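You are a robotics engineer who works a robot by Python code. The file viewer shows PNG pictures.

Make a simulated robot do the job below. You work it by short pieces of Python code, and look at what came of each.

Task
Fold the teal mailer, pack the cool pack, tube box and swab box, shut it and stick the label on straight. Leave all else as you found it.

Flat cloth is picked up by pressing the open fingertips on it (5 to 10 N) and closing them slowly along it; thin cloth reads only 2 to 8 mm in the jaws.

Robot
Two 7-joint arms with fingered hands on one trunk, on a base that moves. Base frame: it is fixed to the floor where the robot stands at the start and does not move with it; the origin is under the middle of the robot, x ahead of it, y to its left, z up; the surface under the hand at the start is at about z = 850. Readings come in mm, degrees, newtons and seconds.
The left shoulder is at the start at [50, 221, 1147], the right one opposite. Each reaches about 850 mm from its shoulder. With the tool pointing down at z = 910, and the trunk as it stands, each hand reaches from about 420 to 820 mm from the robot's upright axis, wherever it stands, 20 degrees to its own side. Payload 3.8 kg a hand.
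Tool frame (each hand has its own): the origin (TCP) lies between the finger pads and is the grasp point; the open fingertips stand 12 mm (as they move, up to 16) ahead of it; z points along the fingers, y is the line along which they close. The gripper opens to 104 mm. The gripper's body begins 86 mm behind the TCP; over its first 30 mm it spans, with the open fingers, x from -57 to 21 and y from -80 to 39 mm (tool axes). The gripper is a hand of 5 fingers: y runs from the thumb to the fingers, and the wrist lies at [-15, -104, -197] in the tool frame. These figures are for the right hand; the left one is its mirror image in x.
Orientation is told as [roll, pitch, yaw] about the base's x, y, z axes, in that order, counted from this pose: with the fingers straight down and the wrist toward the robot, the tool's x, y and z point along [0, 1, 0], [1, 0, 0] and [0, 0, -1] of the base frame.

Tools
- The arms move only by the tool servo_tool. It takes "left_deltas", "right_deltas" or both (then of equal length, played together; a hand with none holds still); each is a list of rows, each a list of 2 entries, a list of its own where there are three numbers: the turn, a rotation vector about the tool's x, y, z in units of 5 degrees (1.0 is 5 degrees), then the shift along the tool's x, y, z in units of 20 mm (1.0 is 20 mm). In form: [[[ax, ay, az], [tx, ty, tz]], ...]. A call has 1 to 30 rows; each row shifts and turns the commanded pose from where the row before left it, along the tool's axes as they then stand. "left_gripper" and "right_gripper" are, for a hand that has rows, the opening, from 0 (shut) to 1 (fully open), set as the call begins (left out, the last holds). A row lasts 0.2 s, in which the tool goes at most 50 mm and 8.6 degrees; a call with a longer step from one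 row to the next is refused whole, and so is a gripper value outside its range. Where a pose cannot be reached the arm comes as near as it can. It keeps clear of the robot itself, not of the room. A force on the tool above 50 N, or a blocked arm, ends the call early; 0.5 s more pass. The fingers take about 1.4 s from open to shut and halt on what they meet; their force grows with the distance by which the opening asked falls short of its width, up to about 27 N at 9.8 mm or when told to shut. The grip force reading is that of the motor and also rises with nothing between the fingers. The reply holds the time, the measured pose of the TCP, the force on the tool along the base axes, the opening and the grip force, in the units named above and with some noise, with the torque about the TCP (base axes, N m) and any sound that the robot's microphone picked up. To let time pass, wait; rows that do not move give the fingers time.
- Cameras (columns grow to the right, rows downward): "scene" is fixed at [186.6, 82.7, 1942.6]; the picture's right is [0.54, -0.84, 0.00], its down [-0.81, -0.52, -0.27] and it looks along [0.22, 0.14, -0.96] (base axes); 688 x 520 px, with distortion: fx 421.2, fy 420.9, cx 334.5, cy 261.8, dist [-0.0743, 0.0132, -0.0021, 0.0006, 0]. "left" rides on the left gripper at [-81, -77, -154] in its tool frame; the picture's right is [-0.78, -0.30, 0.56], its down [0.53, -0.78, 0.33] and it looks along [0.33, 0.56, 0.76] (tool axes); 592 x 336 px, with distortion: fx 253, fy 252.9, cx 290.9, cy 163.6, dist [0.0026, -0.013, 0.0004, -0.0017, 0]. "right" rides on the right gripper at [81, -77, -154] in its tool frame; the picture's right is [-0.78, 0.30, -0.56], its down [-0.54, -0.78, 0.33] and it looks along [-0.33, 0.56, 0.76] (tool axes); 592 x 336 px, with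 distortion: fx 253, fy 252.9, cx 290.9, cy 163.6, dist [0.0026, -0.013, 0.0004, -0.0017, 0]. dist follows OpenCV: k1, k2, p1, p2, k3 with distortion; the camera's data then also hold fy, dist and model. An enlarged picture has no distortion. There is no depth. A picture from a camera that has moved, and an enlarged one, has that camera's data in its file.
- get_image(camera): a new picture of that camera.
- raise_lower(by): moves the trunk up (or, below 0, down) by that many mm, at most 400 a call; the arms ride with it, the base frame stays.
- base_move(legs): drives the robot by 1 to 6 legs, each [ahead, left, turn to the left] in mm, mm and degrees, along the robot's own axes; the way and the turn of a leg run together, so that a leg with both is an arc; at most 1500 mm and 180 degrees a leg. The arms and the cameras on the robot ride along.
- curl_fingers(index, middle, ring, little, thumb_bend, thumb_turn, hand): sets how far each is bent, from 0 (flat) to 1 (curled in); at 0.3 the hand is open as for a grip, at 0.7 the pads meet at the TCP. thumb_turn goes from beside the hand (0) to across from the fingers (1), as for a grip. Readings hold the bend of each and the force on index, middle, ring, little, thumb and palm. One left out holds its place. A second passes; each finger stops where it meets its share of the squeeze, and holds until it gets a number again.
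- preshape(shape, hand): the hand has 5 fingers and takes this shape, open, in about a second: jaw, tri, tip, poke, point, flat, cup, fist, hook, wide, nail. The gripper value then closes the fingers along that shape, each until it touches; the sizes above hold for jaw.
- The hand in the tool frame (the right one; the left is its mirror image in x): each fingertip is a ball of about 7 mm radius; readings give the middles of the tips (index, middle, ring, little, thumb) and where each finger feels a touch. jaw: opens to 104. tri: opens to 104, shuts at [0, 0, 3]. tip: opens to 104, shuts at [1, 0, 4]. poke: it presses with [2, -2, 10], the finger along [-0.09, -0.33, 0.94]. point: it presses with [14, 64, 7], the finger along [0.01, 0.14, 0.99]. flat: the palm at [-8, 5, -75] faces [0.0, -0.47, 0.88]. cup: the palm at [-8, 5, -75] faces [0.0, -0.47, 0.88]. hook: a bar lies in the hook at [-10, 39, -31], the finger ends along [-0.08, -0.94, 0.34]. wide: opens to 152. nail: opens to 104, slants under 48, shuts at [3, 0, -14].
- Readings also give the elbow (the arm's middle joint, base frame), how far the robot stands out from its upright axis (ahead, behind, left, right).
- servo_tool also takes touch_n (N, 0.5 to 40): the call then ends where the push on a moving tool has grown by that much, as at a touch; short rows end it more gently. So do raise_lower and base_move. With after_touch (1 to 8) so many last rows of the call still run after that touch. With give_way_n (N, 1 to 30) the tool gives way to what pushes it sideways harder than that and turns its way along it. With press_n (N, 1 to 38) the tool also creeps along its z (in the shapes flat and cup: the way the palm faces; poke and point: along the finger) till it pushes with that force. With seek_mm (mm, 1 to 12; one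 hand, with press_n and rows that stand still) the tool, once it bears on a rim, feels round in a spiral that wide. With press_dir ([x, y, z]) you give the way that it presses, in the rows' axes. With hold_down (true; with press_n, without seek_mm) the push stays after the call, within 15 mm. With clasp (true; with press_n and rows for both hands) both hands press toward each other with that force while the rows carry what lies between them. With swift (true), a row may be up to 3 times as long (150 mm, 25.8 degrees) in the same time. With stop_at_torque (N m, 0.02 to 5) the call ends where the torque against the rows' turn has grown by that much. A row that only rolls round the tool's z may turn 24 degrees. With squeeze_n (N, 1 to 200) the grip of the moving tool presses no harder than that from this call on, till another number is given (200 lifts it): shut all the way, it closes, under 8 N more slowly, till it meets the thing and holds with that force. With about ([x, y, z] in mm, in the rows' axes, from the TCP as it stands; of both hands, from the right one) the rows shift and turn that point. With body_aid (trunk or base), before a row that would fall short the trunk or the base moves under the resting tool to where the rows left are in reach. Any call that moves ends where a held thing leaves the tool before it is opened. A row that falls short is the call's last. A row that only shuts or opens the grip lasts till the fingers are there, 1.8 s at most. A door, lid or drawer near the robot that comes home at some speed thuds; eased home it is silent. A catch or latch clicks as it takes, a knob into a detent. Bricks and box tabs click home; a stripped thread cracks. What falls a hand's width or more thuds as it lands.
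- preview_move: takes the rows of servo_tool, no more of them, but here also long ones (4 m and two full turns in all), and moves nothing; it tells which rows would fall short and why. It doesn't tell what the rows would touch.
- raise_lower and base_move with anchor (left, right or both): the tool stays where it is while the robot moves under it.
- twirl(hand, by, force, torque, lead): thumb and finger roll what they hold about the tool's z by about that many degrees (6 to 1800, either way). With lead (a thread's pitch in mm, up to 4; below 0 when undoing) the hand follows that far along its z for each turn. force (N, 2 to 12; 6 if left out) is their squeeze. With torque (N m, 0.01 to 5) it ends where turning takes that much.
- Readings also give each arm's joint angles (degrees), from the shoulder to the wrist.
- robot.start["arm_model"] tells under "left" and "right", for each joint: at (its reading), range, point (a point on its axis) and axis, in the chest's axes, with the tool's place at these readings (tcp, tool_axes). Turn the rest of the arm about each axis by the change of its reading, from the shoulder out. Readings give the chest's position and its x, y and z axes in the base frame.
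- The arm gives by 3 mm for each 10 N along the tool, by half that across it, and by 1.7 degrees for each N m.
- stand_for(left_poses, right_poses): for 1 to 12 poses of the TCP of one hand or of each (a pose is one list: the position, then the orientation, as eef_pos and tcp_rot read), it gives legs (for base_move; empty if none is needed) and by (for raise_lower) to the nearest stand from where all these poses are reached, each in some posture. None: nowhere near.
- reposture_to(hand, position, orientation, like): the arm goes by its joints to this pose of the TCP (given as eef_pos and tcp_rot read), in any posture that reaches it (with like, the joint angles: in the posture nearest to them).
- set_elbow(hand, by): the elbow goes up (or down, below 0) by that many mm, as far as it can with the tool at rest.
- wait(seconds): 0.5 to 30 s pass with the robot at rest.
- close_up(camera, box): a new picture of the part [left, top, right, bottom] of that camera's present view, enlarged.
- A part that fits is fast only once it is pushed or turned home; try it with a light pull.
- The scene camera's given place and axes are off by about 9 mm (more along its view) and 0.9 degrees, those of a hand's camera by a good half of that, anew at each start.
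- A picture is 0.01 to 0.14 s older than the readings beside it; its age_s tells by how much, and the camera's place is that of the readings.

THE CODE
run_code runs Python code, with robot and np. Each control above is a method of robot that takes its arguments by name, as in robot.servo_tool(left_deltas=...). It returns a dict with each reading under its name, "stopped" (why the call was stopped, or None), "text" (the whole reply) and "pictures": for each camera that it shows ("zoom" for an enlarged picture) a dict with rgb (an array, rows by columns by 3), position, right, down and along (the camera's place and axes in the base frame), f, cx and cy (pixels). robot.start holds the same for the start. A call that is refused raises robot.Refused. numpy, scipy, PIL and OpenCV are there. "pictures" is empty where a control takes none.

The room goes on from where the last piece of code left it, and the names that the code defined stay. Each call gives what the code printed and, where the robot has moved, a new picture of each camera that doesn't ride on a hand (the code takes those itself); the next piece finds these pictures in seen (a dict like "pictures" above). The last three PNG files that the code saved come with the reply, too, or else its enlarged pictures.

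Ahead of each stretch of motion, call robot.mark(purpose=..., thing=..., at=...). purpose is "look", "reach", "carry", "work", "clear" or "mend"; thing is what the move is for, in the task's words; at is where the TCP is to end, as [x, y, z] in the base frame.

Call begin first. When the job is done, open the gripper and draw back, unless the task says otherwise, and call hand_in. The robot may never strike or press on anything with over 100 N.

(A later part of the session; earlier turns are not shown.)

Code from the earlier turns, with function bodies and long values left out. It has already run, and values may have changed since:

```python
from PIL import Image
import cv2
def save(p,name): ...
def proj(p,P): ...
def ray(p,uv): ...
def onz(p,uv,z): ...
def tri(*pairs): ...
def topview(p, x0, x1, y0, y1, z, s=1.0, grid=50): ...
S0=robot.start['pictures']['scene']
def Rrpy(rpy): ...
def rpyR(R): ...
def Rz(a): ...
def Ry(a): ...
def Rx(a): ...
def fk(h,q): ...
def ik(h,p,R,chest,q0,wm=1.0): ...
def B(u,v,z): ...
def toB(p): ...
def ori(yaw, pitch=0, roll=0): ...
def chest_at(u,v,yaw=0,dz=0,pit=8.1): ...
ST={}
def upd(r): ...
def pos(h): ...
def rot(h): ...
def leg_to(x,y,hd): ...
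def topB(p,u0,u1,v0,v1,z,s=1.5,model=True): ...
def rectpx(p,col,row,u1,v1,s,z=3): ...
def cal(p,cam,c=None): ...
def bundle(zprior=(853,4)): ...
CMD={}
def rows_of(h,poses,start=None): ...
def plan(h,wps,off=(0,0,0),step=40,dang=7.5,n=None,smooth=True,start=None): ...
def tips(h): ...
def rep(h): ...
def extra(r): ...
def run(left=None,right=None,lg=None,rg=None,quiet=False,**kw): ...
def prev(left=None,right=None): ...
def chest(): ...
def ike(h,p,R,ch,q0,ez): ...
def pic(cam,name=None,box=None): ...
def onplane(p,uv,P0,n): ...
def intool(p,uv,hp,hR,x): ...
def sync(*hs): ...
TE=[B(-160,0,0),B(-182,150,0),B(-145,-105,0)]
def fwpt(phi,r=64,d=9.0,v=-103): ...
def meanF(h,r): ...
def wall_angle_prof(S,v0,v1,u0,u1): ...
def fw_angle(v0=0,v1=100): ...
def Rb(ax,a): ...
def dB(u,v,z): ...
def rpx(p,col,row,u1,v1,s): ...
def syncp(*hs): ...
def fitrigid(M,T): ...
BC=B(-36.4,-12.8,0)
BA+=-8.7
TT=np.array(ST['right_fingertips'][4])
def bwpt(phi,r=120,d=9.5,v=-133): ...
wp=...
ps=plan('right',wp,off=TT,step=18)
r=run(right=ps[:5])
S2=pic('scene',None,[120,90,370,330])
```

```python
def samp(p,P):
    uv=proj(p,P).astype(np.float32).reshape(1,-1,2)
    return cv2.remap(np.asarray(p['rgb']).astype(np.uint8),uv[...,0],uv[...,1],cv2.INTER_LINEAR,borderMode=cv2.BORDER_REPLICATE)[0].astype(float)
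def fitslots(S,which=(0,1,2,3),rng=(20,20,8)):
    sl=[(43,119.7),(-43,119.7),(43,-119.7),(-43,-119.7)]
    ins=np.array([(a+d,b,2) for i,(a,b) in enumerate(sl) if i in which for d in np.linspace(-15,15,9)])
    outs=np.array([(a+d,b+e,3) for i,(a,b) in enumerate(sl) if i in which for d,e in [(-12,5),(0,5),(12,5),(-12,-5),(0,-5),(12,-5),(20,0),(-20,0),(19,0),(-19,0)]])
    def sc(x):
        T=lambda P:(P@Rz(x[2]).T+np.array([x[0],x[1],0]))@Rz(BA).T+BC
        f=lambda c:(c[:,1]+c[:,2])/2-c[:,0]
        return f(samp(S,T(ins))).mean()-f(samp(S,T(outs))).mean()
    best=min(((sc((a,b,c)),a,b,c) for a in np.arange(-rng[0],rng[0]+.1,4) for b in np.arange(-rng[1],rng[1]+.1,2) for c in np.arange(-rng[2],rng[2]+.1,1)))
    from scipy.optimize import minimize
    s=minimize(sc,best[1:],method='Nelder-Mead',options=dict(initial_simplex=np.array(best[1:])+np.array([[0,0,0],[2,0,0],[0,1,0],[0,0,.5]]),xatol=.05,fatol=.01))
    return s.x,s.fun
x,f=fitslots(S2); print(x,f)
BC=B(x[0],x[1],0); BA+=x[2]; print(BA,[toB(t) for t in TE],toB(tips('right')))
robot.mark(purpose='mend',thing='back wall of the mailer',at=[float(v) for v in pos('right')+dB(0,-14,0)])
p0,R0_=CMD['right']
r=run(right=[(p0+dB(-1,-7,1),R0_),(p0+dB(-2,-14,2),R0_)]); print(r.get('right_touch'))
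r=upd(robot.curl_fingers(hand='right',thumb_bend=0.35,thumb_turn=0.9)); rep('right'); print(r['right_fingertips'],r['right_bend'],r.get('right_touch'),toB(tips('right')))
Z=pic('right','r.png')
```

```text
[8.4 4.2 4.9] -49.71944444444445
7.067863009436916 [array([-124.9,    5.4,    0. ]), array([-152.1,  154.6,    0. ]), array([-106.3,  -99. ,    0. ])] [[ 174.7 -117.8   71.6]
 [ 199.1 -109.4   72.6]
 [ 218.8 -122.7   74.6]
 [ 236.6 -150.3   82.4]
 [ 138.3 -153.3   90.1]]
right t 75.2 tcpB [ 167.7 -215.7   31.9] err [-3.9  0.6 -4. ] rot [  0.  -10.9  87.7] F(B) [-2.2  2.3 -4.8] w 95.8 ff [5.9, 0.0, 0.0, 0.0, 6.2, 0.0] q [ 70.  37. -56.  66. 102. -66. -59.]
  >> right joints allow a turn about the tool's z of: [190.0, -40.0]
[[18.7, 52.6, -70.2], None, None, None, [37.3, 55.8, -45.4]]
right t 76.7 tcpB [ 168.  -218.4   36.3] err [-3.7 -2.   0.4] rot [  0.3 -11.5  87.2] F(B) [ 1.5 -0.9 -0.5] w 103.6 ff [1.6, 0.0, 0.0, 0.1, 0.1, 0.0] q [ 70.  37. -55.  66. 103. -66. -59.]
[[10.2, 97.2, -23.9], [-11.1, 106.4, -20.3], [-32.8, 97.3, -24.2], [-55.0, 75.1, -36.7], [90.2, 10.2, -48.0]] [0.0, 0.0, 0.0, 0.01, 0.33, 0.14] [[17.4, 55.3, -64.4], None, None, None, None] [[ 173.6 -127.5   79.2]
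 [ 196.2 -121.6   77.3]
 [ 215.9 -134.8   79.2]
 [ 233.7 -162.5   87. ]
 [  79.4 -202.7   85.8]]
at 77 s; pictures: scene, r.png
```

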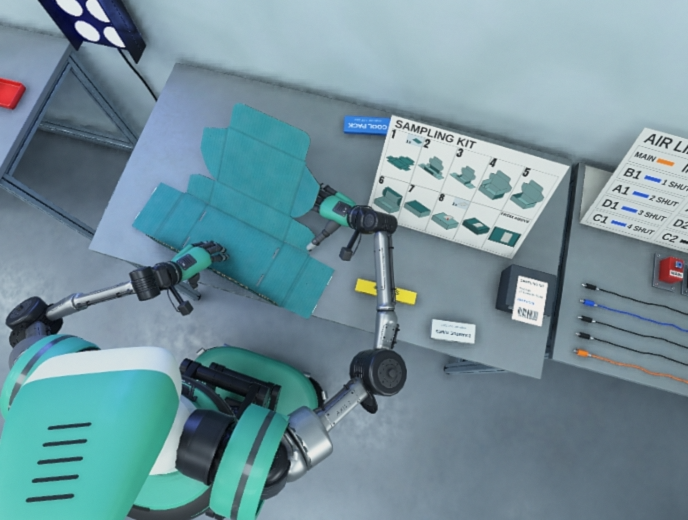

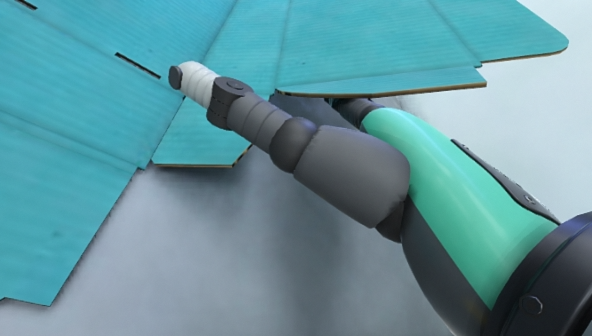

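```python
r=upd(robot.wait(seconds=0.5)); rep('right'); print(r['right_fingertips'],r['right_bend'],r.get('right_touch'),toB(tips('right')),meanF('right',r),meanF('left',r),r.get('left_still pressing with'))
Z=pic('right','r.png')
S2=pic('scene',None,[120,90,370,330]); print(fitslots(S2))
Image.fromarray(topB(S2,-150,450,-350,320,3,1.5,model=True)).save('a.png')
```

```text
right t 79.6 tcpB [ 168.  -218.3   36.2] err [-3.6 -2.   0.3] rot [  0.3 -11.5  87.2] F(B) [ 1.2 -1.  -0.7] w 129.1 ff [1.7, 0.0, 0.0, 0.1, 0.1, 0.1] q [ 70.  37. -55.  66. 103. -66. -59.]
[[11.1, 96.8, -23.8], [-11.1, 106.4, -20.3], [-32.8, 97.3, -24.2], [-55.0, 75.1, -36.7], [100.4, -13.3, -55.8]] [0.0, 0.0, 0.0, 0.01, 0.33, 0.14] [[16.7, 58.1, -62.9], None, None, None, None] [[ 172.6 -127.7   78.9]
 [ 196.2 -121.5   77.2]
 [ 215.9 -134.7   79.1]
 [ 233.7 -162.4   86.9]
 [  65.2 -225.1   88.7]] [ 1.4 -0.6 -0.4] [ 2.9 -1.6 21.7] 22
(array([-5.7, -4.5, -1.3]), np.float64(-50.19444444444444))
at 80 s; pictures: scene, r.png, a.png
```

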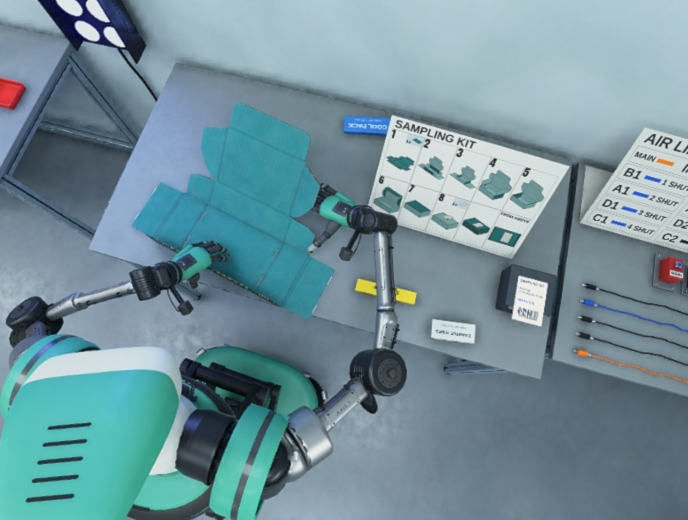

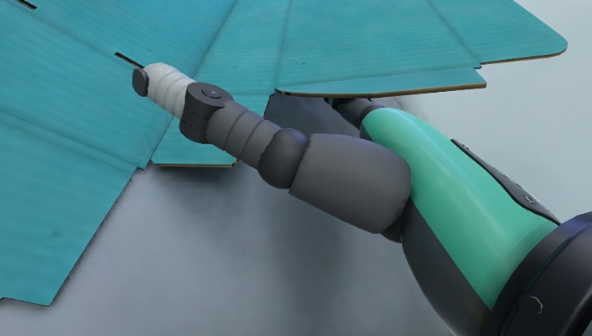

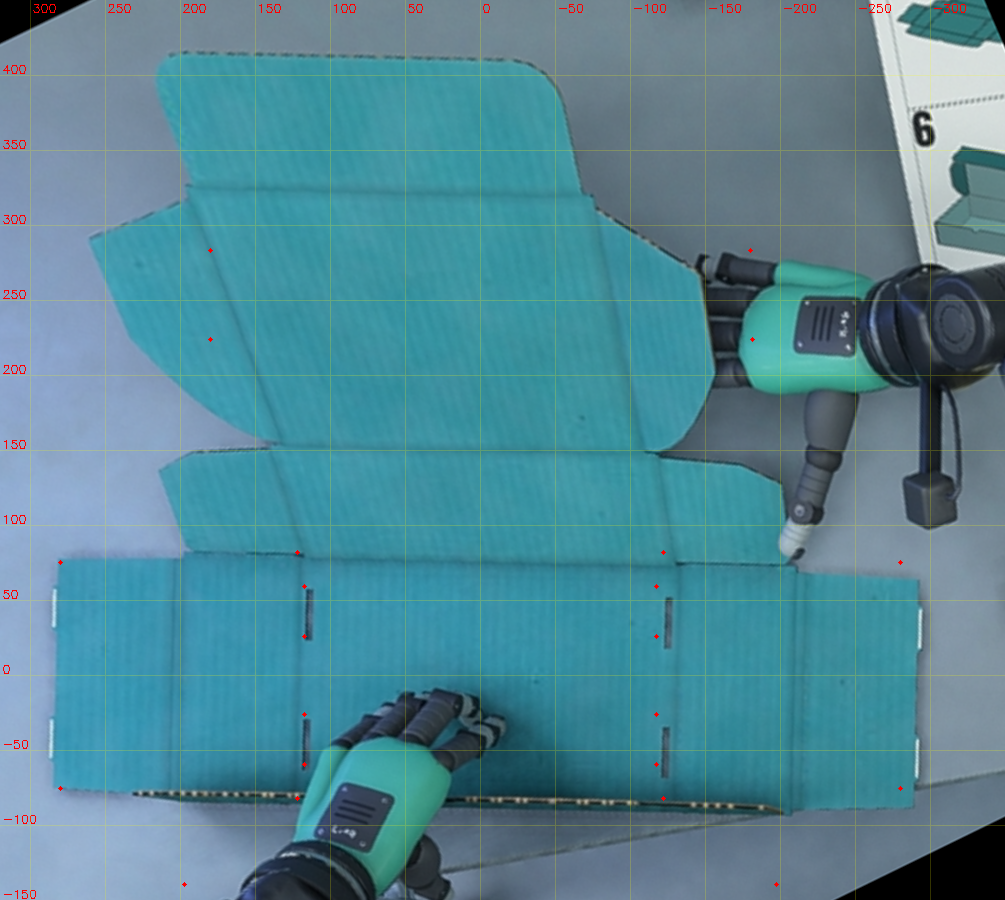

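```python
x,f=fitslots(S2); BC=B(x[0],x[1],0); BA+=x[2]
syncp('right'); TI=np.array([10.5,96.5,-24.5]); print(toB(tips('right'))[0],rpyR(CMD['right'][1])-np.array([0,0,BA]))
wp=[(bwpt(50,122,11,-120),ori(86,-11)),(bwpt(63,120,11,-116),ori(92,-10)),(bwpt(76,118,10,-110),ori(96,-9)),(bwpt(90,116,10,-104),ori(97,-8))]
ps=plan('right',wp,off=TI,step=17); print(len(ps))
pv=robot.preview_move(right_deltas=rows_of('right',ps)); print(pv['text'].split('\n')[0])
if 'every row' in pv['text']:
    robot.mark(purpose='work',thing='back wall of the mailer',at=[float(x) for x in bwpt(130,112,10,-100)-ori(95,-8)@TI])
    r=run(right=ps); print(r.get('right_touch'),meanF('right',r),meanF('left',r),toB(tips('right'))[[0,4]])
    Z=pic('right','r.png'); L=pic('left','l.png')
```

```text
[ 181.1 -119.    78.9] [ -0.  -11.5  81.7]
6
every row is in reach
right t 84.1 tcpB [ 114.7 -196.    77.1] err [-0.5 -1.8 -2.7] rot [ -0.2  -8.1 102.3] F(B) [ 2.2 -1.3  0.1] w 129.0 ff [2.2, 0.0, 0.1, 0.1, 0.1, 0.1] q [ 73.  40. -57.  77. 106. -76. -59.]
  >> right joints allow a turn about the tool's z of: [230.0, -100.0]
[[15.4, 94.7, -22.9], None, None, None, None] [ 2.2 -1.3  0.1] [ 0.9 -0.7 22.3] [[  94.  -106.6  113.5]
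 [  17.1 -228.3  130.1]]
at 85 s; pictures: scene, r.png, l.png
```

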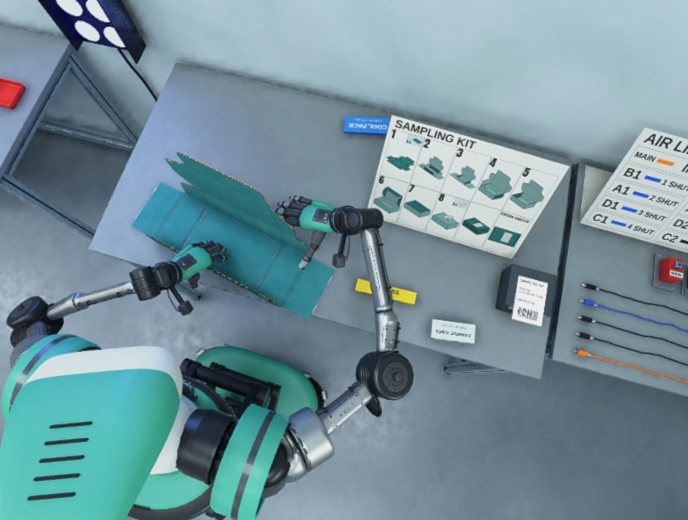

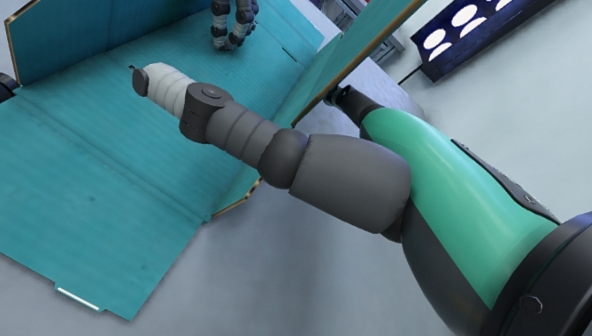

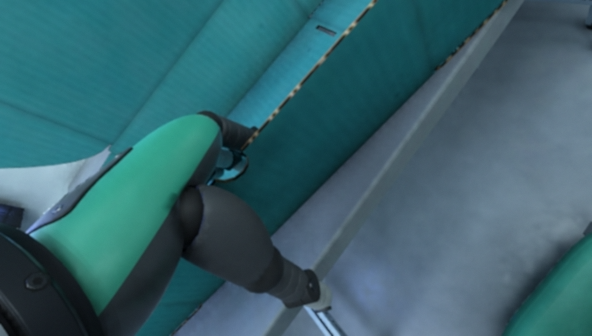

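```python
syncp('right')
wp=[(bwpt(103,110,10,-103),ori(96,-7)),(bwpt(117,104,10,-102),ori(94,-6)),(bwpt(131,100,10,-102),ori(92,-5))]
ps=plan('right',wp,off=TI,step=14); print(len(ps))
pv=robot.preview_move(right_deltas=rows_of('right',ps)); print(pv['text'].split('\n')[0])
if 'every row' in pv['text']:
    r=run(right=ps+[ps[-1]]); print(r.get('right_touch'),meanF('right',r),meanF('left',r),toB(tips('right'))[[0,4]])
    Z=pic('right','r.png'); L=pic('left','l.png')
```

```text
6
every row is in reach
right t 88.8 tcpB [  41.3 -193.8   53.8] err [2.1 1.7 3.1] rot [-0.3 -5.4 97.7] F(B) [ 1.5 -1.5  1.9] w 129.7 ff [2.3, 0.0, 0.0, 0.0, 0.0, 0.1] q [ 66.  52. -59. 102. 100. -66. -44.]
  >> right joints allow a turn about the tool's z of: [190.0, -140.0]
[[15.2, 98.0, -22.9], None, None, None, None] [ 1.5 -1.5  1.9] [ 1.5 -0.3 22.4] [[  26.9  -99.9   89.8]
 [ -58.7 -215.7  107.6]]
at 90 s; pictures: scene, r.png, l.png
```

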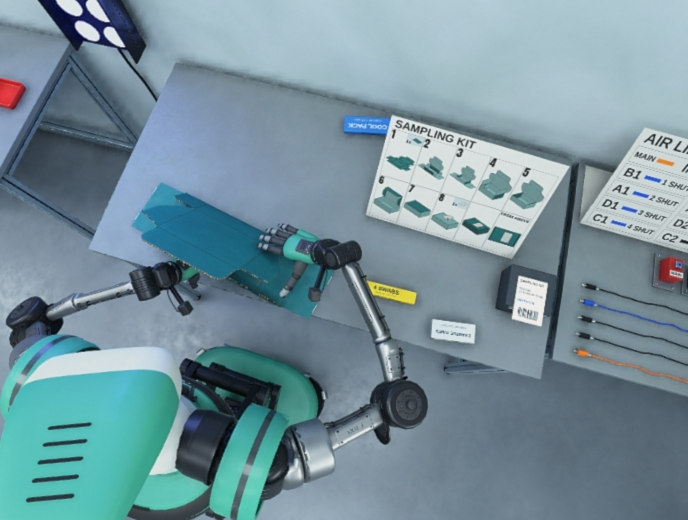

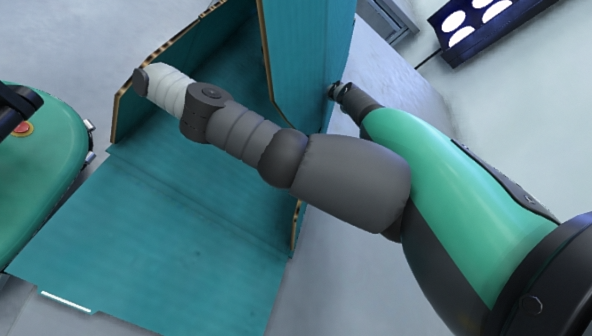

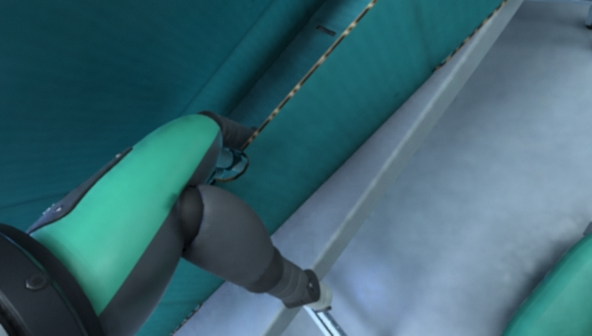

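```python
syncp('right')
wp=[(bwpt(115,104,10,-102),ori(94,-6)),(bwpt(100,106,10,-104),ori(96,-6)),(bwpt(85,106,10,-108),ori(97,-5)),(bwpt(74,104,12,-118),ori(98,-3)),(B(122,-160,78),ori(99,2)),(B(113,-182,48),ori(99,6))]
ps=plan('right',wp,off=TI,step=20); print(len(ps))
pv=robot.preview_move(right_deltas=rows_of('right',ps)); print(pv['text'].split('\n')[0])
for P,R_ in wp[-3:]: print(toB(P-R_@TI+np.array(ST['right_fingertips'])@R_.T)[3], toB(P-R_@TI+R_@np.array([-58,0,-80])),toB(P-R_@TI+R_@np.array([-15,-104,-197])))
print(toB(onz(cal(S0,'scene'),(366,215),850)),toB(onz(cal(S0,'scene'),(514,259),850)))
```

```text
10
every row is in reach
[ 191.6 -130.7  109.2] [ 205.4 -206.8  148.5] [ 178.1 -321.7  259.9]
[ 190.  -170.5   90.9] [ 204.4 -242.6  136.8] [ 177.6 -348.   257.4]
[ 180.8 -191.5   62.4] [ 194.8 -260.3  113.3] [ 166.6 -357.1  240.5]
[ 258.9 -291.2    0. ] [ 331.6 -713.1    0. ]
at 92 s; pictures: scene
```

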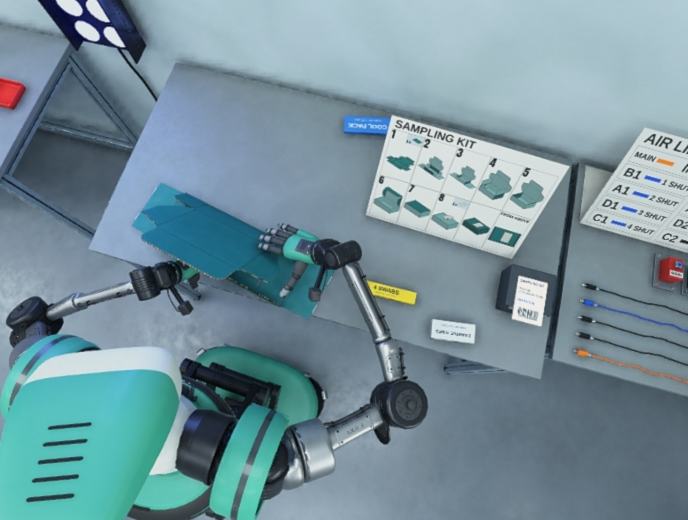

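```python
robot.mark(purpose='reach',thing='back right ear of the mailer',at=[float(x) for x in ps[-1][0]])
r=run(right=ps); print(r.get('right_touch'),meanF('right',r),toB(tips('right')))
if not r['stopped']:
    r=upd(robot.curl_fingers(hand='right',thumb_bend=0.6,thumb_turn=1.0)); print(r['right_fingertips'],r['right_bend'],toB(tips('right')))
Z=pic('right','r.png'); L=pic('left','l.png')
S2=pic('scene',None,[120,90,370,330]); print(fitslots(S2))
Image.fromarray(topB(S2,-150,350,-350,420,3,1.4,model=True)).save('a.png')
```

```text
right t 95.3 tcpB [ 138.4 -279.4   32. ] err [-0.3 -1.8 -1.7] rot [  0.    6.1 104.7] F(B) [ 0.5 -0.6  0.3] w 145.7 ff [0.0, 0.0, 0.0, 0.1, 0.0, 0.0] q [ 76.  42. -62.  70.  99. -83. -67.]
  >> right joints allow a turn about the tool's z of: [240.0, -60.0]
None [ 0.5 -0.6  0.3] [[ 110.9 -184.2   46.3]
 [ 132.6 -171.1   40.9]
 [ 155.4 -176.2   45.7]
 [ 180.5 -193.3   60.5]
 [  38.6 -318.5   97.8]]
[[12.4, 96.3, -24.7], [-11.1, 106.4, -20.3], [-32.8, 97.3, -24.2], [-55.0, 75.1, -36.7], [70.3, -17.0, -20.4]] [0.0, 0.0, 0.0, 0.01, 0.43, 0.34] [[ 111.9 -183.3   45.8]
 [ 133.6 -170.2   40.4]
 [ 156.4 -175.3   45.2]
 [ 181.6 -192.4   59.9]
 [  72.3 -304.    53.7]]
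(array([ 0.1,  0.1, -0. ]), np.float64(-44.515277777777776))
at 98 s; pictures: scene, r.png, l.png, a.png
```

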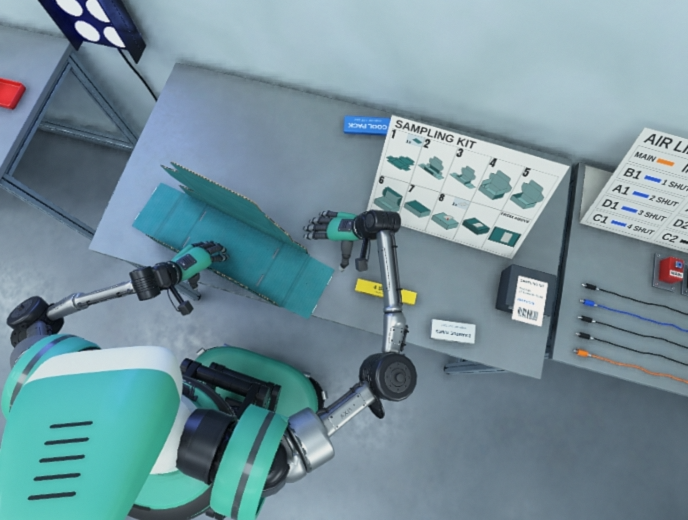

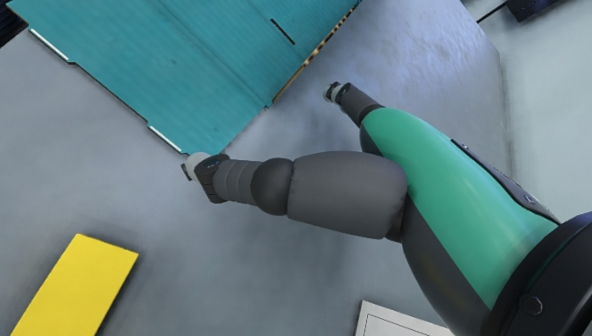

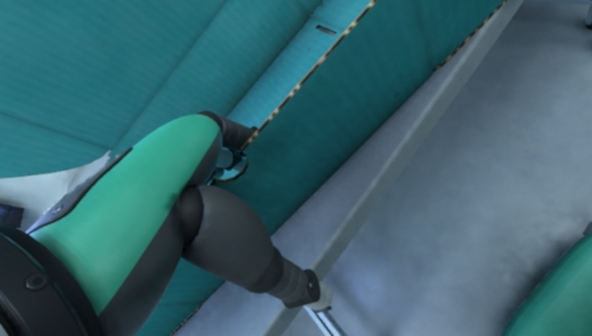

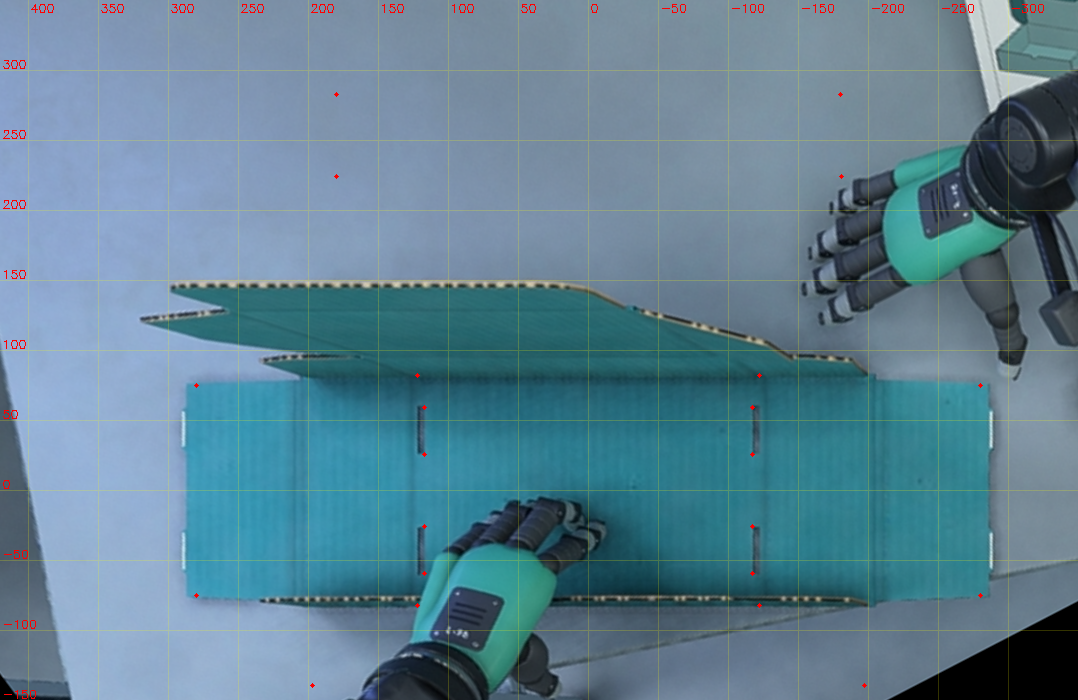

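```python
print(toB(cal(S0,'scene')['position']),[toB(t) for t in TE])
robot.mark(purpose='work',thing='back right ear of the mailer',at=[float(x) for x in B(45,-90,45)-ori(65,6)@TI])
pl,Rl_=CMD['left']
r=run([(pl,Rl_)]*4,press_n=2,hold_down=True); print(r['right_fingertips'],r['right_bend'],toB(tips('right')),toB(tips('left'))[1])
syncp('right')
ps=plan('right',[(B(92,-181,46),ori(99,6)),(B(72,-180,46),ori(99,6),7)],off=TI,step=12)
r=run(right=ps); print(r.get('right_touch'),meanF('right',r))
S2=pic('scene',None,[120,90,370,330]); print(fitslots(S2))
Image.fromarray(topB(S2,-150,350,-350,420,3,1.4,model=True)).save('a.png')
```

```text
[-178.  -421.5 1107.6] [array([-119.5,    7.1,    0. ]), array([-150.1,  155.6,    0. ]), array([-98.4, -96.9,   0. ])]
left t 99.5 tcpB [-85.8  11.4  14.8] err [ 0.3 -0.1  1.9] rot [ 0.4 -1.1 -8.7] F(B) [ 2.1 -0.5  6.2] w 96.3 ff [0.1, 6.3, 0.0, 0.0, 0.0, 0.0] q [ 26.  50. -36. 140.  32. -80.  37.]
  >> left joints allow a turn about the tool's z of: [230.0, -40.0]
[[12.4, 96.3, -24.7], [-11.1, 106.4, -20.3], [-32.8, 97.3, -24.2], [-55.0, 75.1, -36.7], [59.4, -20.1, -11.6]] [0.0, 0.0, 0.0, 0.01, 0.39, 0.4] [[ 112.4 -183.    45.9]
 [ 134.1 -169.9   40.5]
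 [ 156.9 -175.1   45.3]
 [ 182.1 -192.1   60. ]
 [  84.2 -306.1   45.4]] [-31.7   9.1  10.3]
right t 102.0 tcpB [  95.7 -275.9   31.7] err [-2.1 -0.2 -0. ] rot [  0.1   6.1 104.6] F(B) [ 1.1 -0.4  0.4] w 109.4 ff [0.8, 0.0, 0.0, 0.0, 0.1, 0.0] q [ 72.  49. -61.  85.  99. -80. -60.]
  >> right joints allow a turn about the tool's z of: [210.0, -120.0]
[[17.6, 103.3, -22.9], None, None, None, None] [ 1.1 -0.4  0.4]
(array([-4.3,  0.7, -1.8]), np.float64(-44.702777777777776))
at 102 s; pictures: scene, a.png
```

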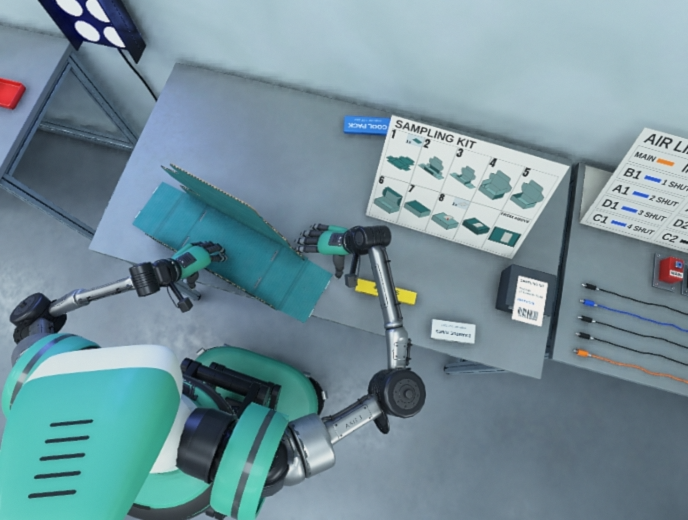

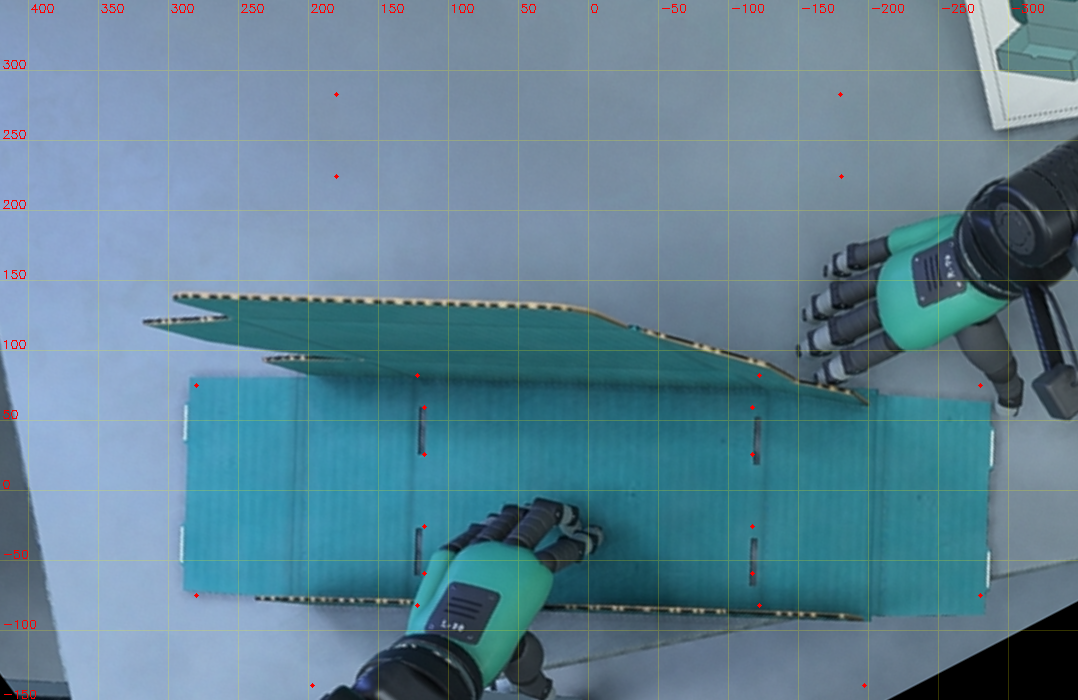

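```python
def refit(which=(0,1,2,3),show=True,rng=(20,20,8)):
    global BC,BA
    c=proj(cal(S0,'scene'),B(0,0,0)); S=pic('scene',None,[max(c[0]-125,0),c[1]-140,c[0]+125,c[1]+100])
    x,f=fitslots(S,which,rng); print('refit',x,round(f,1)); BC=B(x[0],x[1],0); BA+=x[2]
    if show: Image.fromarray(topB(S,-170,300,-350,420,3,1.4,model=True)).save('a.png')
    return S
pl,Rl_=CMD['left']
r=run([(pl,Rl_)]*5,press_n=20,hold_down=True); print(r['right_fingertips'],r['right_bend'],r['left_touch'])
S=refit(); print(toB(tips('right')),toB(tips('left')),[toB(t) for t in TE])
Z=pic('right','r.png')
```

```text
left t 105.9 tcpB [-86.2  11.9  11.5] err [-0.8  0.3  5.2] rot [ 0.6 -2.3 -8.5] F(B) [-4.9  2.3 17.4] w 95.9 ff [0.0, 17.9, 0.0, 0.0, 0.0, 0.0] q [ 24.  51. -36. 141.  30. -78.  37.]
  >> left joints allow a turn about the tool's z of: [230.0, -50.0]
[[12.4, 95.9, -24.2], [-11.1, 106.4, -20.3], [-32.8, 97.3, -24.2], [-55.0, 75.1, -36.7], [26.3, -25.2, 1.6]] [0.0, 0.0, 0.0, 0.01, 0.11, 0.94] [None, [7.7, 59.8, 11.2], None, None, None]
refit [-5.1  0.7 -1.9] -44.2
[[  79.  -178.2   45.8]
 [ 100.2 -163.9   40.8]
 [ 123.1 -168.4   45.6]
 [ 148.8 -184.6   60.3]
 [  88.4 -301.8   33. ]] [[ -26.4   -9.    11.7]
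 [ -23.     5.7   11.4]
 [ -17.4   22.9   14.3]
 [ -17.9   38.4   33.5]
 [-139.2   20.7    7.5]] [array([-114.5,    2.6,    0. ]), array([-150.2,  149.9,    0. ]), array([ -90. , -100.6,    0. ])]
at 108 s; pictures: scene, a.png, r.png
```

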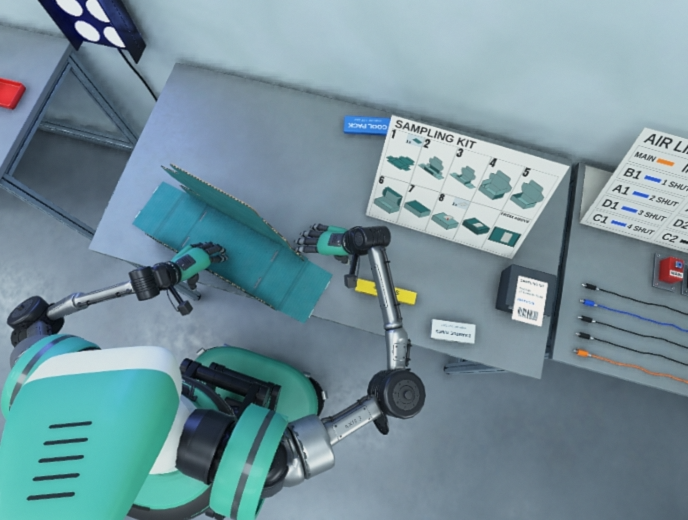

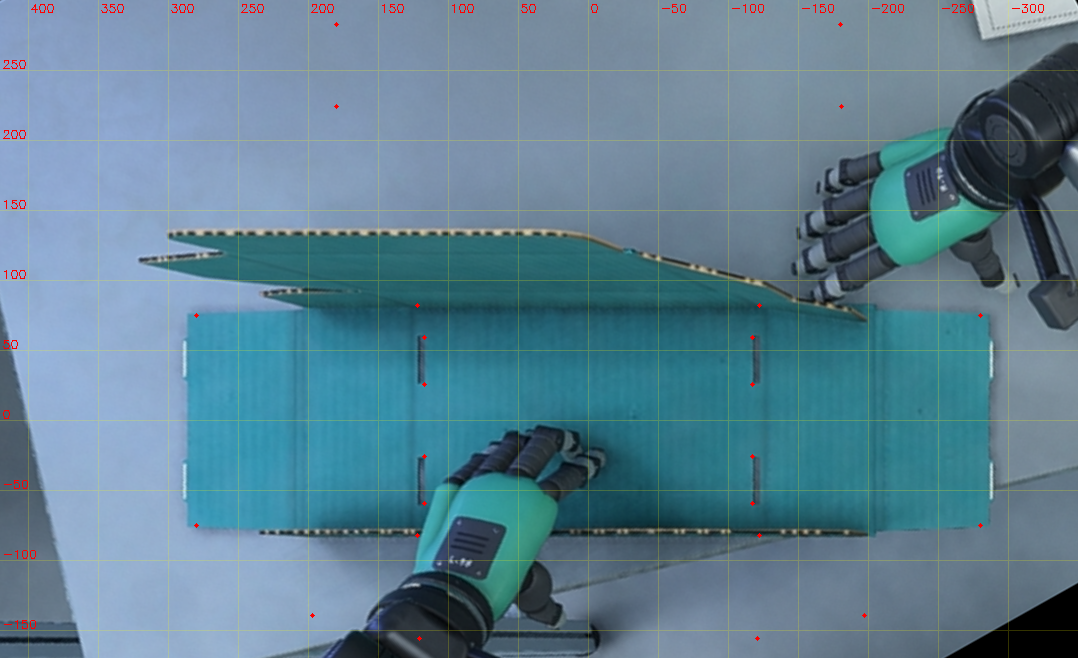

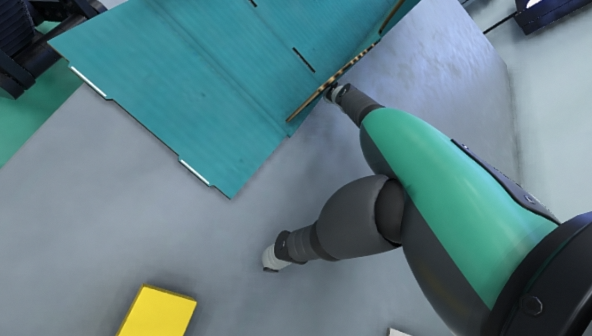

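```python
def handcaps(h,FTs):
    m=1 if h=='right' else -1; X=lambda p:np.array([m*p[0],p[1],p[2]],float)
    mcp=[X((8,31,-76)),X((-10,33,-79)),X((-27,31,-78)),X((-44,22,-80))]
    caps=[(mcp[i],np.array(FTs[i],float),10,7.5,['idx','mid','ring','lit'][i]) for i in range(4)]
    caps+=[(X((5,-27,-85)),np.array(FTs[4],float),20,8,'th')]
    caps+=[(mcp[0],X((3,-50,-140)),14,22,'palmI'),(mcp[3],X((-35,-50,-140)),14,22,'palmL'),(X((-15,-60,-155)),X((-15,-104,-197)),40,48,'wrist'),(X((81,-77,-154)),X((88,-88,-170)),28,28,'cam')]
    return caps
def cappts(h,p,R,FTs,n=14):
    out=[]
    for a,b,ra,rb,nm in handcaps(h,FTs):
        t=np.linspace(0,1,n)[:,None]; P=toB(p+(a+(b-a)*t)@R.T); out.append((nm,P,ra+(rb-ra)*t[:,0]))
    return out
def lidpts(phi,side=-1,gam=3):
    pts=[]
    for r_ in np.arange(77,236,6):
        dep=np.interp(r_,[77,80,95,115,145,205,228],[0,12,35,52,68,68,0])
        for w in np.arange(-116,dep+1,6):
            ww=max(w,0); pts.append((r_,side*(116+min(w,0)+ww*np.cos(np.radians(gam))),ww*np.sin(np.radians(gam))))
    pts+= [(r_,side*v,0) for r_ in np.arange(0,77,6) for v in np.arange(0,124,6)]+[(r_,side*v,0) for r_ in np.arange(236,307,6) for v in np.arange(0,110,6)]
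    pts=np.array(pts); a=np.radians(phi)
    return np.c_[83.5+pts[:,0]*np.cos(a)-pts[:,2]*np.sin(a),pts[:,1],1.5+pts[:,0]*np.sin(a)+pts[:,2]*np.cos(a)]
def clear(cp,pts):
    return {nm:round(float((np.linalg.norm(P[:,None]-pts[None],axis=2)-r_[:,None]).min()-1.5)) for nm,P,r_ in cp}
def earangle(cp,hu,hv,su,sv,top=68):
    # ear hinged at (hu,hv); su: +1 back / -1 front ; sv: -1 right / +1 left ; returns the pushed angle and by which part
    best=(-99,None,0)
    for nm,P,rr in cp:
        for p,r_ in zip(P,rr):
            a=(p[1]-hv)*sv; b=-(p[0]-hu)*su; rad=np.hypot(a,b)
            if rad<80 and rad>r_+2 and p[2]-r_*0.7<top:
                g=np.degrees(np.arctan2(b,a)); g=g+360 if g<-150 else g
                g+=np.degrees(np.arcsin((r_+2.5)/rad))
                if g>best[0]: best=(round(g),nm,round(rad))
    return best
def earpt(g,r=55,d=10.5,z=44,hu=79.5,su=1,sv=-1):
    a=np.radians(g); return B(hu+su*(-r*np.sin(a)+d*np.cos(a)),sv*(123+r*np.cos(a)+d*np.sin(a)),z)
FT=np.array(ST['right_fingertips']); FT[4]=(5,-22,3); TI=FT[0].copy()
wp=[(earpt(25,56),ori(96,5)),(earpt(45,58),ori(88,4)),(earpt(65,62),ori(78,4)),(earpt(85,64),ori(68,4)),(earpt(100,66),ori(60,4)),(earpt(113,68),ori(54,4))]
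for P,R_ in wp:
    cp=cappts('right',P-R_@TI,R_,FT); c=clear(cp,lidpts(97))
    print(toB(P),earangle(cp,79.5,-123,1,-1),min(c.items(),key=lambda a:a[1]),'lowest',min((round(float((Q[:,2]-r_).min())),nm) for nm,Q,r_ in cp),toB(P-R_@TI+R_@FT[4]))
```

```text
[  65.3 -178.2   44. ] (24, 'idx', 57) ('mid', 38) lowest (19, 'th') [  85.2 -296.6   27.2]
[  45.9 -171.4   44. ] (45, 'idx', 59) ('mid', 34) lowest (17, 'th') [  49.1 -291.1   25.1]
[  27.7 -158.7   44. ] (65, 'idx', 63) ('mid', 33) lowest (17, 'th') [  10.1 -277.2   25.1]
[  16.7 -139.    44. ] (85, 'idx', 65) ('ring', 31) lowest (17, 'th') [ -21.2 -252.6   25.1]
[  12.7 -121.9   44. ] (101, 'mid', 41) ('ring', 26) lowest (17, 'th') [ -40.7 -229.1   25.1]
[  12.8 -106.1   44. ] (119, 'mid', 43) ('ring', 21) lowest (17, 'th') [ -51.5 -207.1   25.1]
at 108 s; pictures: none, as the robot has not moved
```

```python
syncp('right')
wp[-1]=(earpt(115,68),ori(54,4))
ps=plan('right',wp,off=TI,step=16); print(len(ps))
pv=robot.preview_move(right_deltas=rows_of('right',ps)); print(pv['text'].split('\n')[0])
if 'every row' in pv['text']:
    r=run(right=ps); print(r.get('right_touch'),meanF('right',r),toB(tips('right')),r['right_fingertips'][4])
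    Z=pic('right','r.png'); S=pic('scene','b.png',[225,225,335,320])
```

```text
12
every row is in reach
right t 113.8 tcpB [ -32.7 -190.1   28.9] err [ 1.  -0.2  2.4] rot [-0.3  3.6 56.9] F(B) [ 2.5 -1.8  1.3] w 122.0 ff [3.5, 0.0, 0.0, 0.0, 0.0, 0.1] q [ 62.  59. -65. 132.  56. -67.  28.]
  >> right joints allow a turn about the tool's z of: [130.0, -200.0]
[[10.4, 95.0, -23.2], None, None, None, None] [ 2.5 -1.8  1.3] [[  20.8 -106.6   48.6]
 [  40.4 -109.9   41.6]
 [  51.2 -130.7   48.1]
 [  57.5 -161.2   61.1]
 [ -52.7 -220.4   25.4]] [-2.2, -36.0, 5.8]
at 115 s; pictures: scene, r.png, b.png
```

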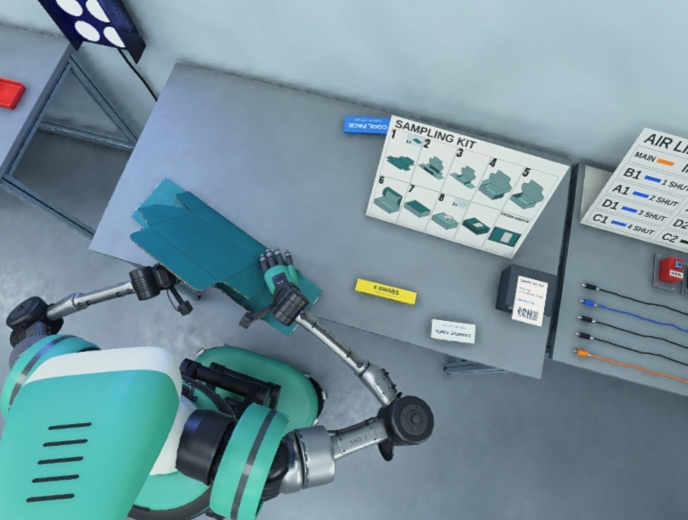

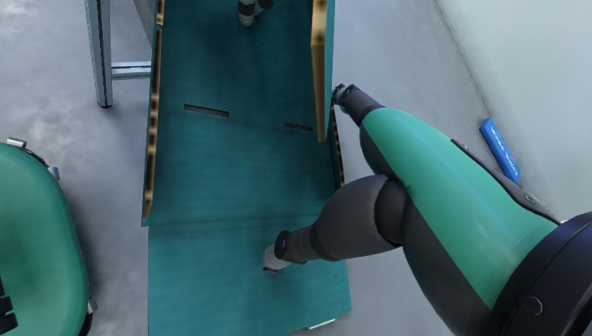

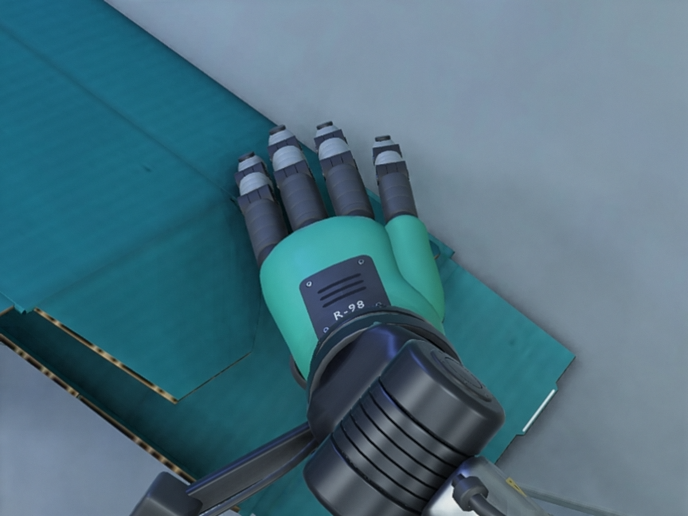

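```python
syncp('right'); FT=np.array(ST['right_fingertips']); FT[0]=(10.5,96,-24.7); TI=FT[0].copy(); TM=FT[1].copy()
wp=[(bwpt(125,80,11,-108),ori(62,4)),(bwpt(108,82,11,-112),ori(72,4)),(bwpt(93,84,12,-122),ori(78,4)),(B(100,-170,100),ori(76,4)),(B(85,-207,115),ori(70,4))]
for P,R_ in wp:
    cp=cappts('right',P-R_@TI,R_,FT); print(toB(P),[min(clear(cp,lidpts(a)).items(),key=lambda a:a[1]) for a in (95,102,108,125)])
ps=plan('right',wp,off=TI,step=22); print(len(ps))
pv=robot.preview_move(right_deltas=rows_of('right',ps)); print(pv['text'].split('\n')[0])
if 'every row' in pv['text']:
    robot.mark(purpose='mend',thing='back wall of the mailer',at=[float(x) for x in ps[-1][0]])
    r=run(right=ps); print(r.get('right_touch'),meanF('right',r),toB(tips('right')))
    Z=pic('right','r.png'); S=refit()
```

```text
[  46.6 -108.    73.3] [('ring', -7), ('mid', -8), ('mid', -9), ('idx', 2)]
[  68.6 -112.    82.9] [('mid', -9), ('palmI', -13), ('palmI', 0), ('idx', 26)]
[  91.1 -122.    86. ] [('palmI', -2), ('palmI', 14), ('idx', 25), ('idx', 46)]
[ 100. -170.  100.] [('idx', 21), ('idx', 33), ('idx', 43), ('idx', 69)]
[  85. -207.  115.] [('idx', 29), ('idx', 37), ('idx', 45), ('idx', 75)]
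11
every row is in reach
right t 118.1 tcpB [  61.2 -300.5   97.2] err [-0.4  1.7  0.1] rot [-0.1  4.1 73.7] F(B) [-0.9  0.1  0.5] w 121.3 ff [0.0, 0.1, 0.0, 0.1, 0.1, 0.1] q [ 69.  68. -55. 112.  94. -70. -20.]
  >> right joints allow a turn about the tool's z of: [180.0, -160.0]
None [-0.9  0.1  0.5] [[  82.9 -204.5  114.2]
 [ 108.2 -202.6  108.9]
 [ 124.5 -219.4  115.4]
 [ 139.4 -246.6  128.5]
 [  50.8 -335.4   94. ]]
refit [-17.4   9.   -6.9] -42.7
at 118 s; pictures: scene, r.png, a.png
```

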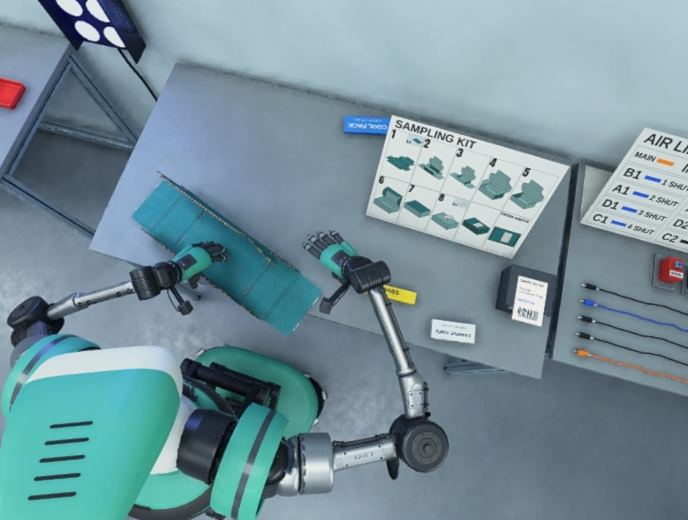

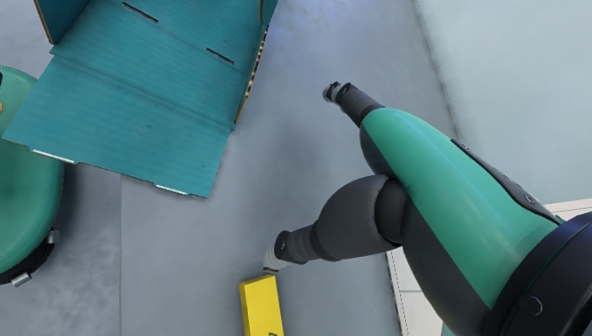

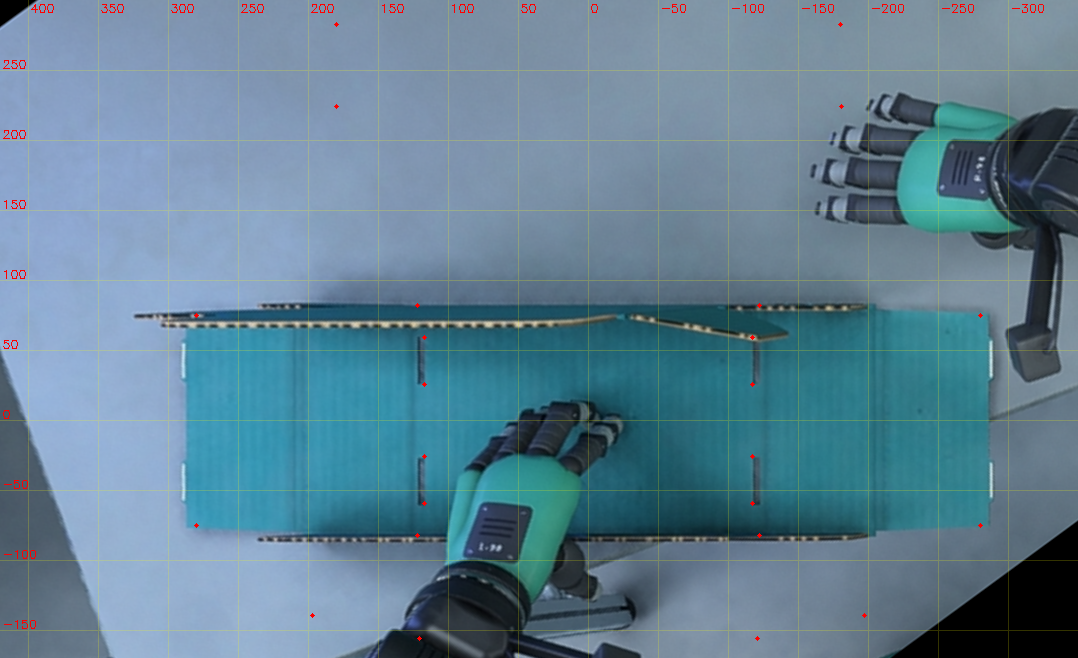

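```python
syncp('right'); print(toB(tips('right')),toB(tips('left')),[toB(t) for t in TE],BA,ST['left_ft_force'],ST.get('left_still pressing with'))
def bwin(phi,r=130,d=12,v=-80):
    a=np.radians(phi); return B(83.5+r*np.cos(a)-d*np.sin(a),v,1.5+r*np.sin(a)+d*np.cos(a))
wp=[(B(70,-212,120),ori(70,2)),(B(10,-205,125),ori(58,0)),(B(14,-130,126),ori(52,0)),(bwin(106,130,14,-88),ori(50,0)),(bwin(90),ori(50,2)),(bwin(75),ori(52,4)),(bwin(60),ori(54,6)),(bwin(43),ori(56,8))]
for (P,R_),a in zip(wp,[102,102,102,102,90,75,60,43]):
    cp=cappts('right',P-R_@TM,R_,FT); c=clear(cp,lidpts(a,gam=14)); print(toB(P),sorted(c.items(),key=lambda a:a[1])[:3],toB(P-R_@TM+R_@np.array([81,-77,-154])),toB(P-R_@TM+R_@FT[4]))
print(toB(pos('left')+rot('left')@np.array([-81,-77,-154])),toB(pos('left')+rot('left')@np.array([15,-104,-197])))
ps=plan('right',wp,off=TM,step=24); print(len(ps))
pv=robot.preview_move(right_deltas=rows_of('right',ps)); print(pv['text'].split('\n')[0])
```

```text
[[ 125.2 -199.9  114.2]
 [ 150.1 -195.   108.9]
 [ 168.3 -209.7  115.4]
 [ 186.4 -234.9  128.5]
 [ 109.1 -333.7   94. ]] [[  -3.6  -21.2   10.5]
 [  -0.4   -5.1   10.5]
 [  -0.5   12.4   14. ]
 [  -2.    27.4   33.1]
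 [-120.1   -4.3    5.7]] [array([-95.7, -18.1,   0. ]), array([-148.8,  123.9,    0. ]), array([ -58.9, -117.6,    0. ])] -3.1084970347239995 [2.2, -2.1, 19.0] 20
[  70. -212.  120.] [('idx', 29), ('mid', 38), ('ring', 60)] [ -77.3 -349.1  260.9] [  13.  -344.3   99.8]
[  10. -205.  125.] [('mid', 32), ('ring', 41), ('idx', 49)] [-165.1 -312.6  259.6] [ -72.8 -321.9   99.8]
[  14. -130.  126.] [('lit', 0), ('ring', 13), ('mid', 29)] [-171.4 -218.7  260.6] [ -80.6 -237.6  100.8]
[ 34.2 -88.  122.6] [('lit', -7), ('ring', 4), ('palmL', 8)] [-154.2 -170.1  257.2] [ -64.1 -192.2   97.4]
[ 71.5 -80.  131.5] [('lit', -8), ('ring', -6), ('mid', 3)] [-113.8 -158.5  272.4] [ -27.3 -184.8  111.3]
[105.6 -80.  130.2] [('lit', -6), ('ring', -5), ('mid', 3)] [ -73.8 -160.9  277.3] [  10.1 -188.7  115. ]
[138.1 -80.  120.1] [('lit', -6), ('ring', -3), ('mid', 3)] [ -35.2 -162.9  273.2] [  46.3 -192.3  110. ]
[170.4 -80.   98.9] [('ring', 0), ('lit', 1), ('mid', 3)] [   3.1 -164.4  257.8] [  82.4 -195.7   93.9]
[-154.1  -83.5  159.3] [-173.8   14.5  201.8]
20
right hand would fall short: row 6, 7, 8 (row 6: joint 4 at its end (1 is at the shoulder); short by 12.0 mm and 2.0 degrees; another posture of the arm reaches the last pose; with body_aid the robot looks for a place from which the rows are in reach)
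at 118 s; pictures: scene
```

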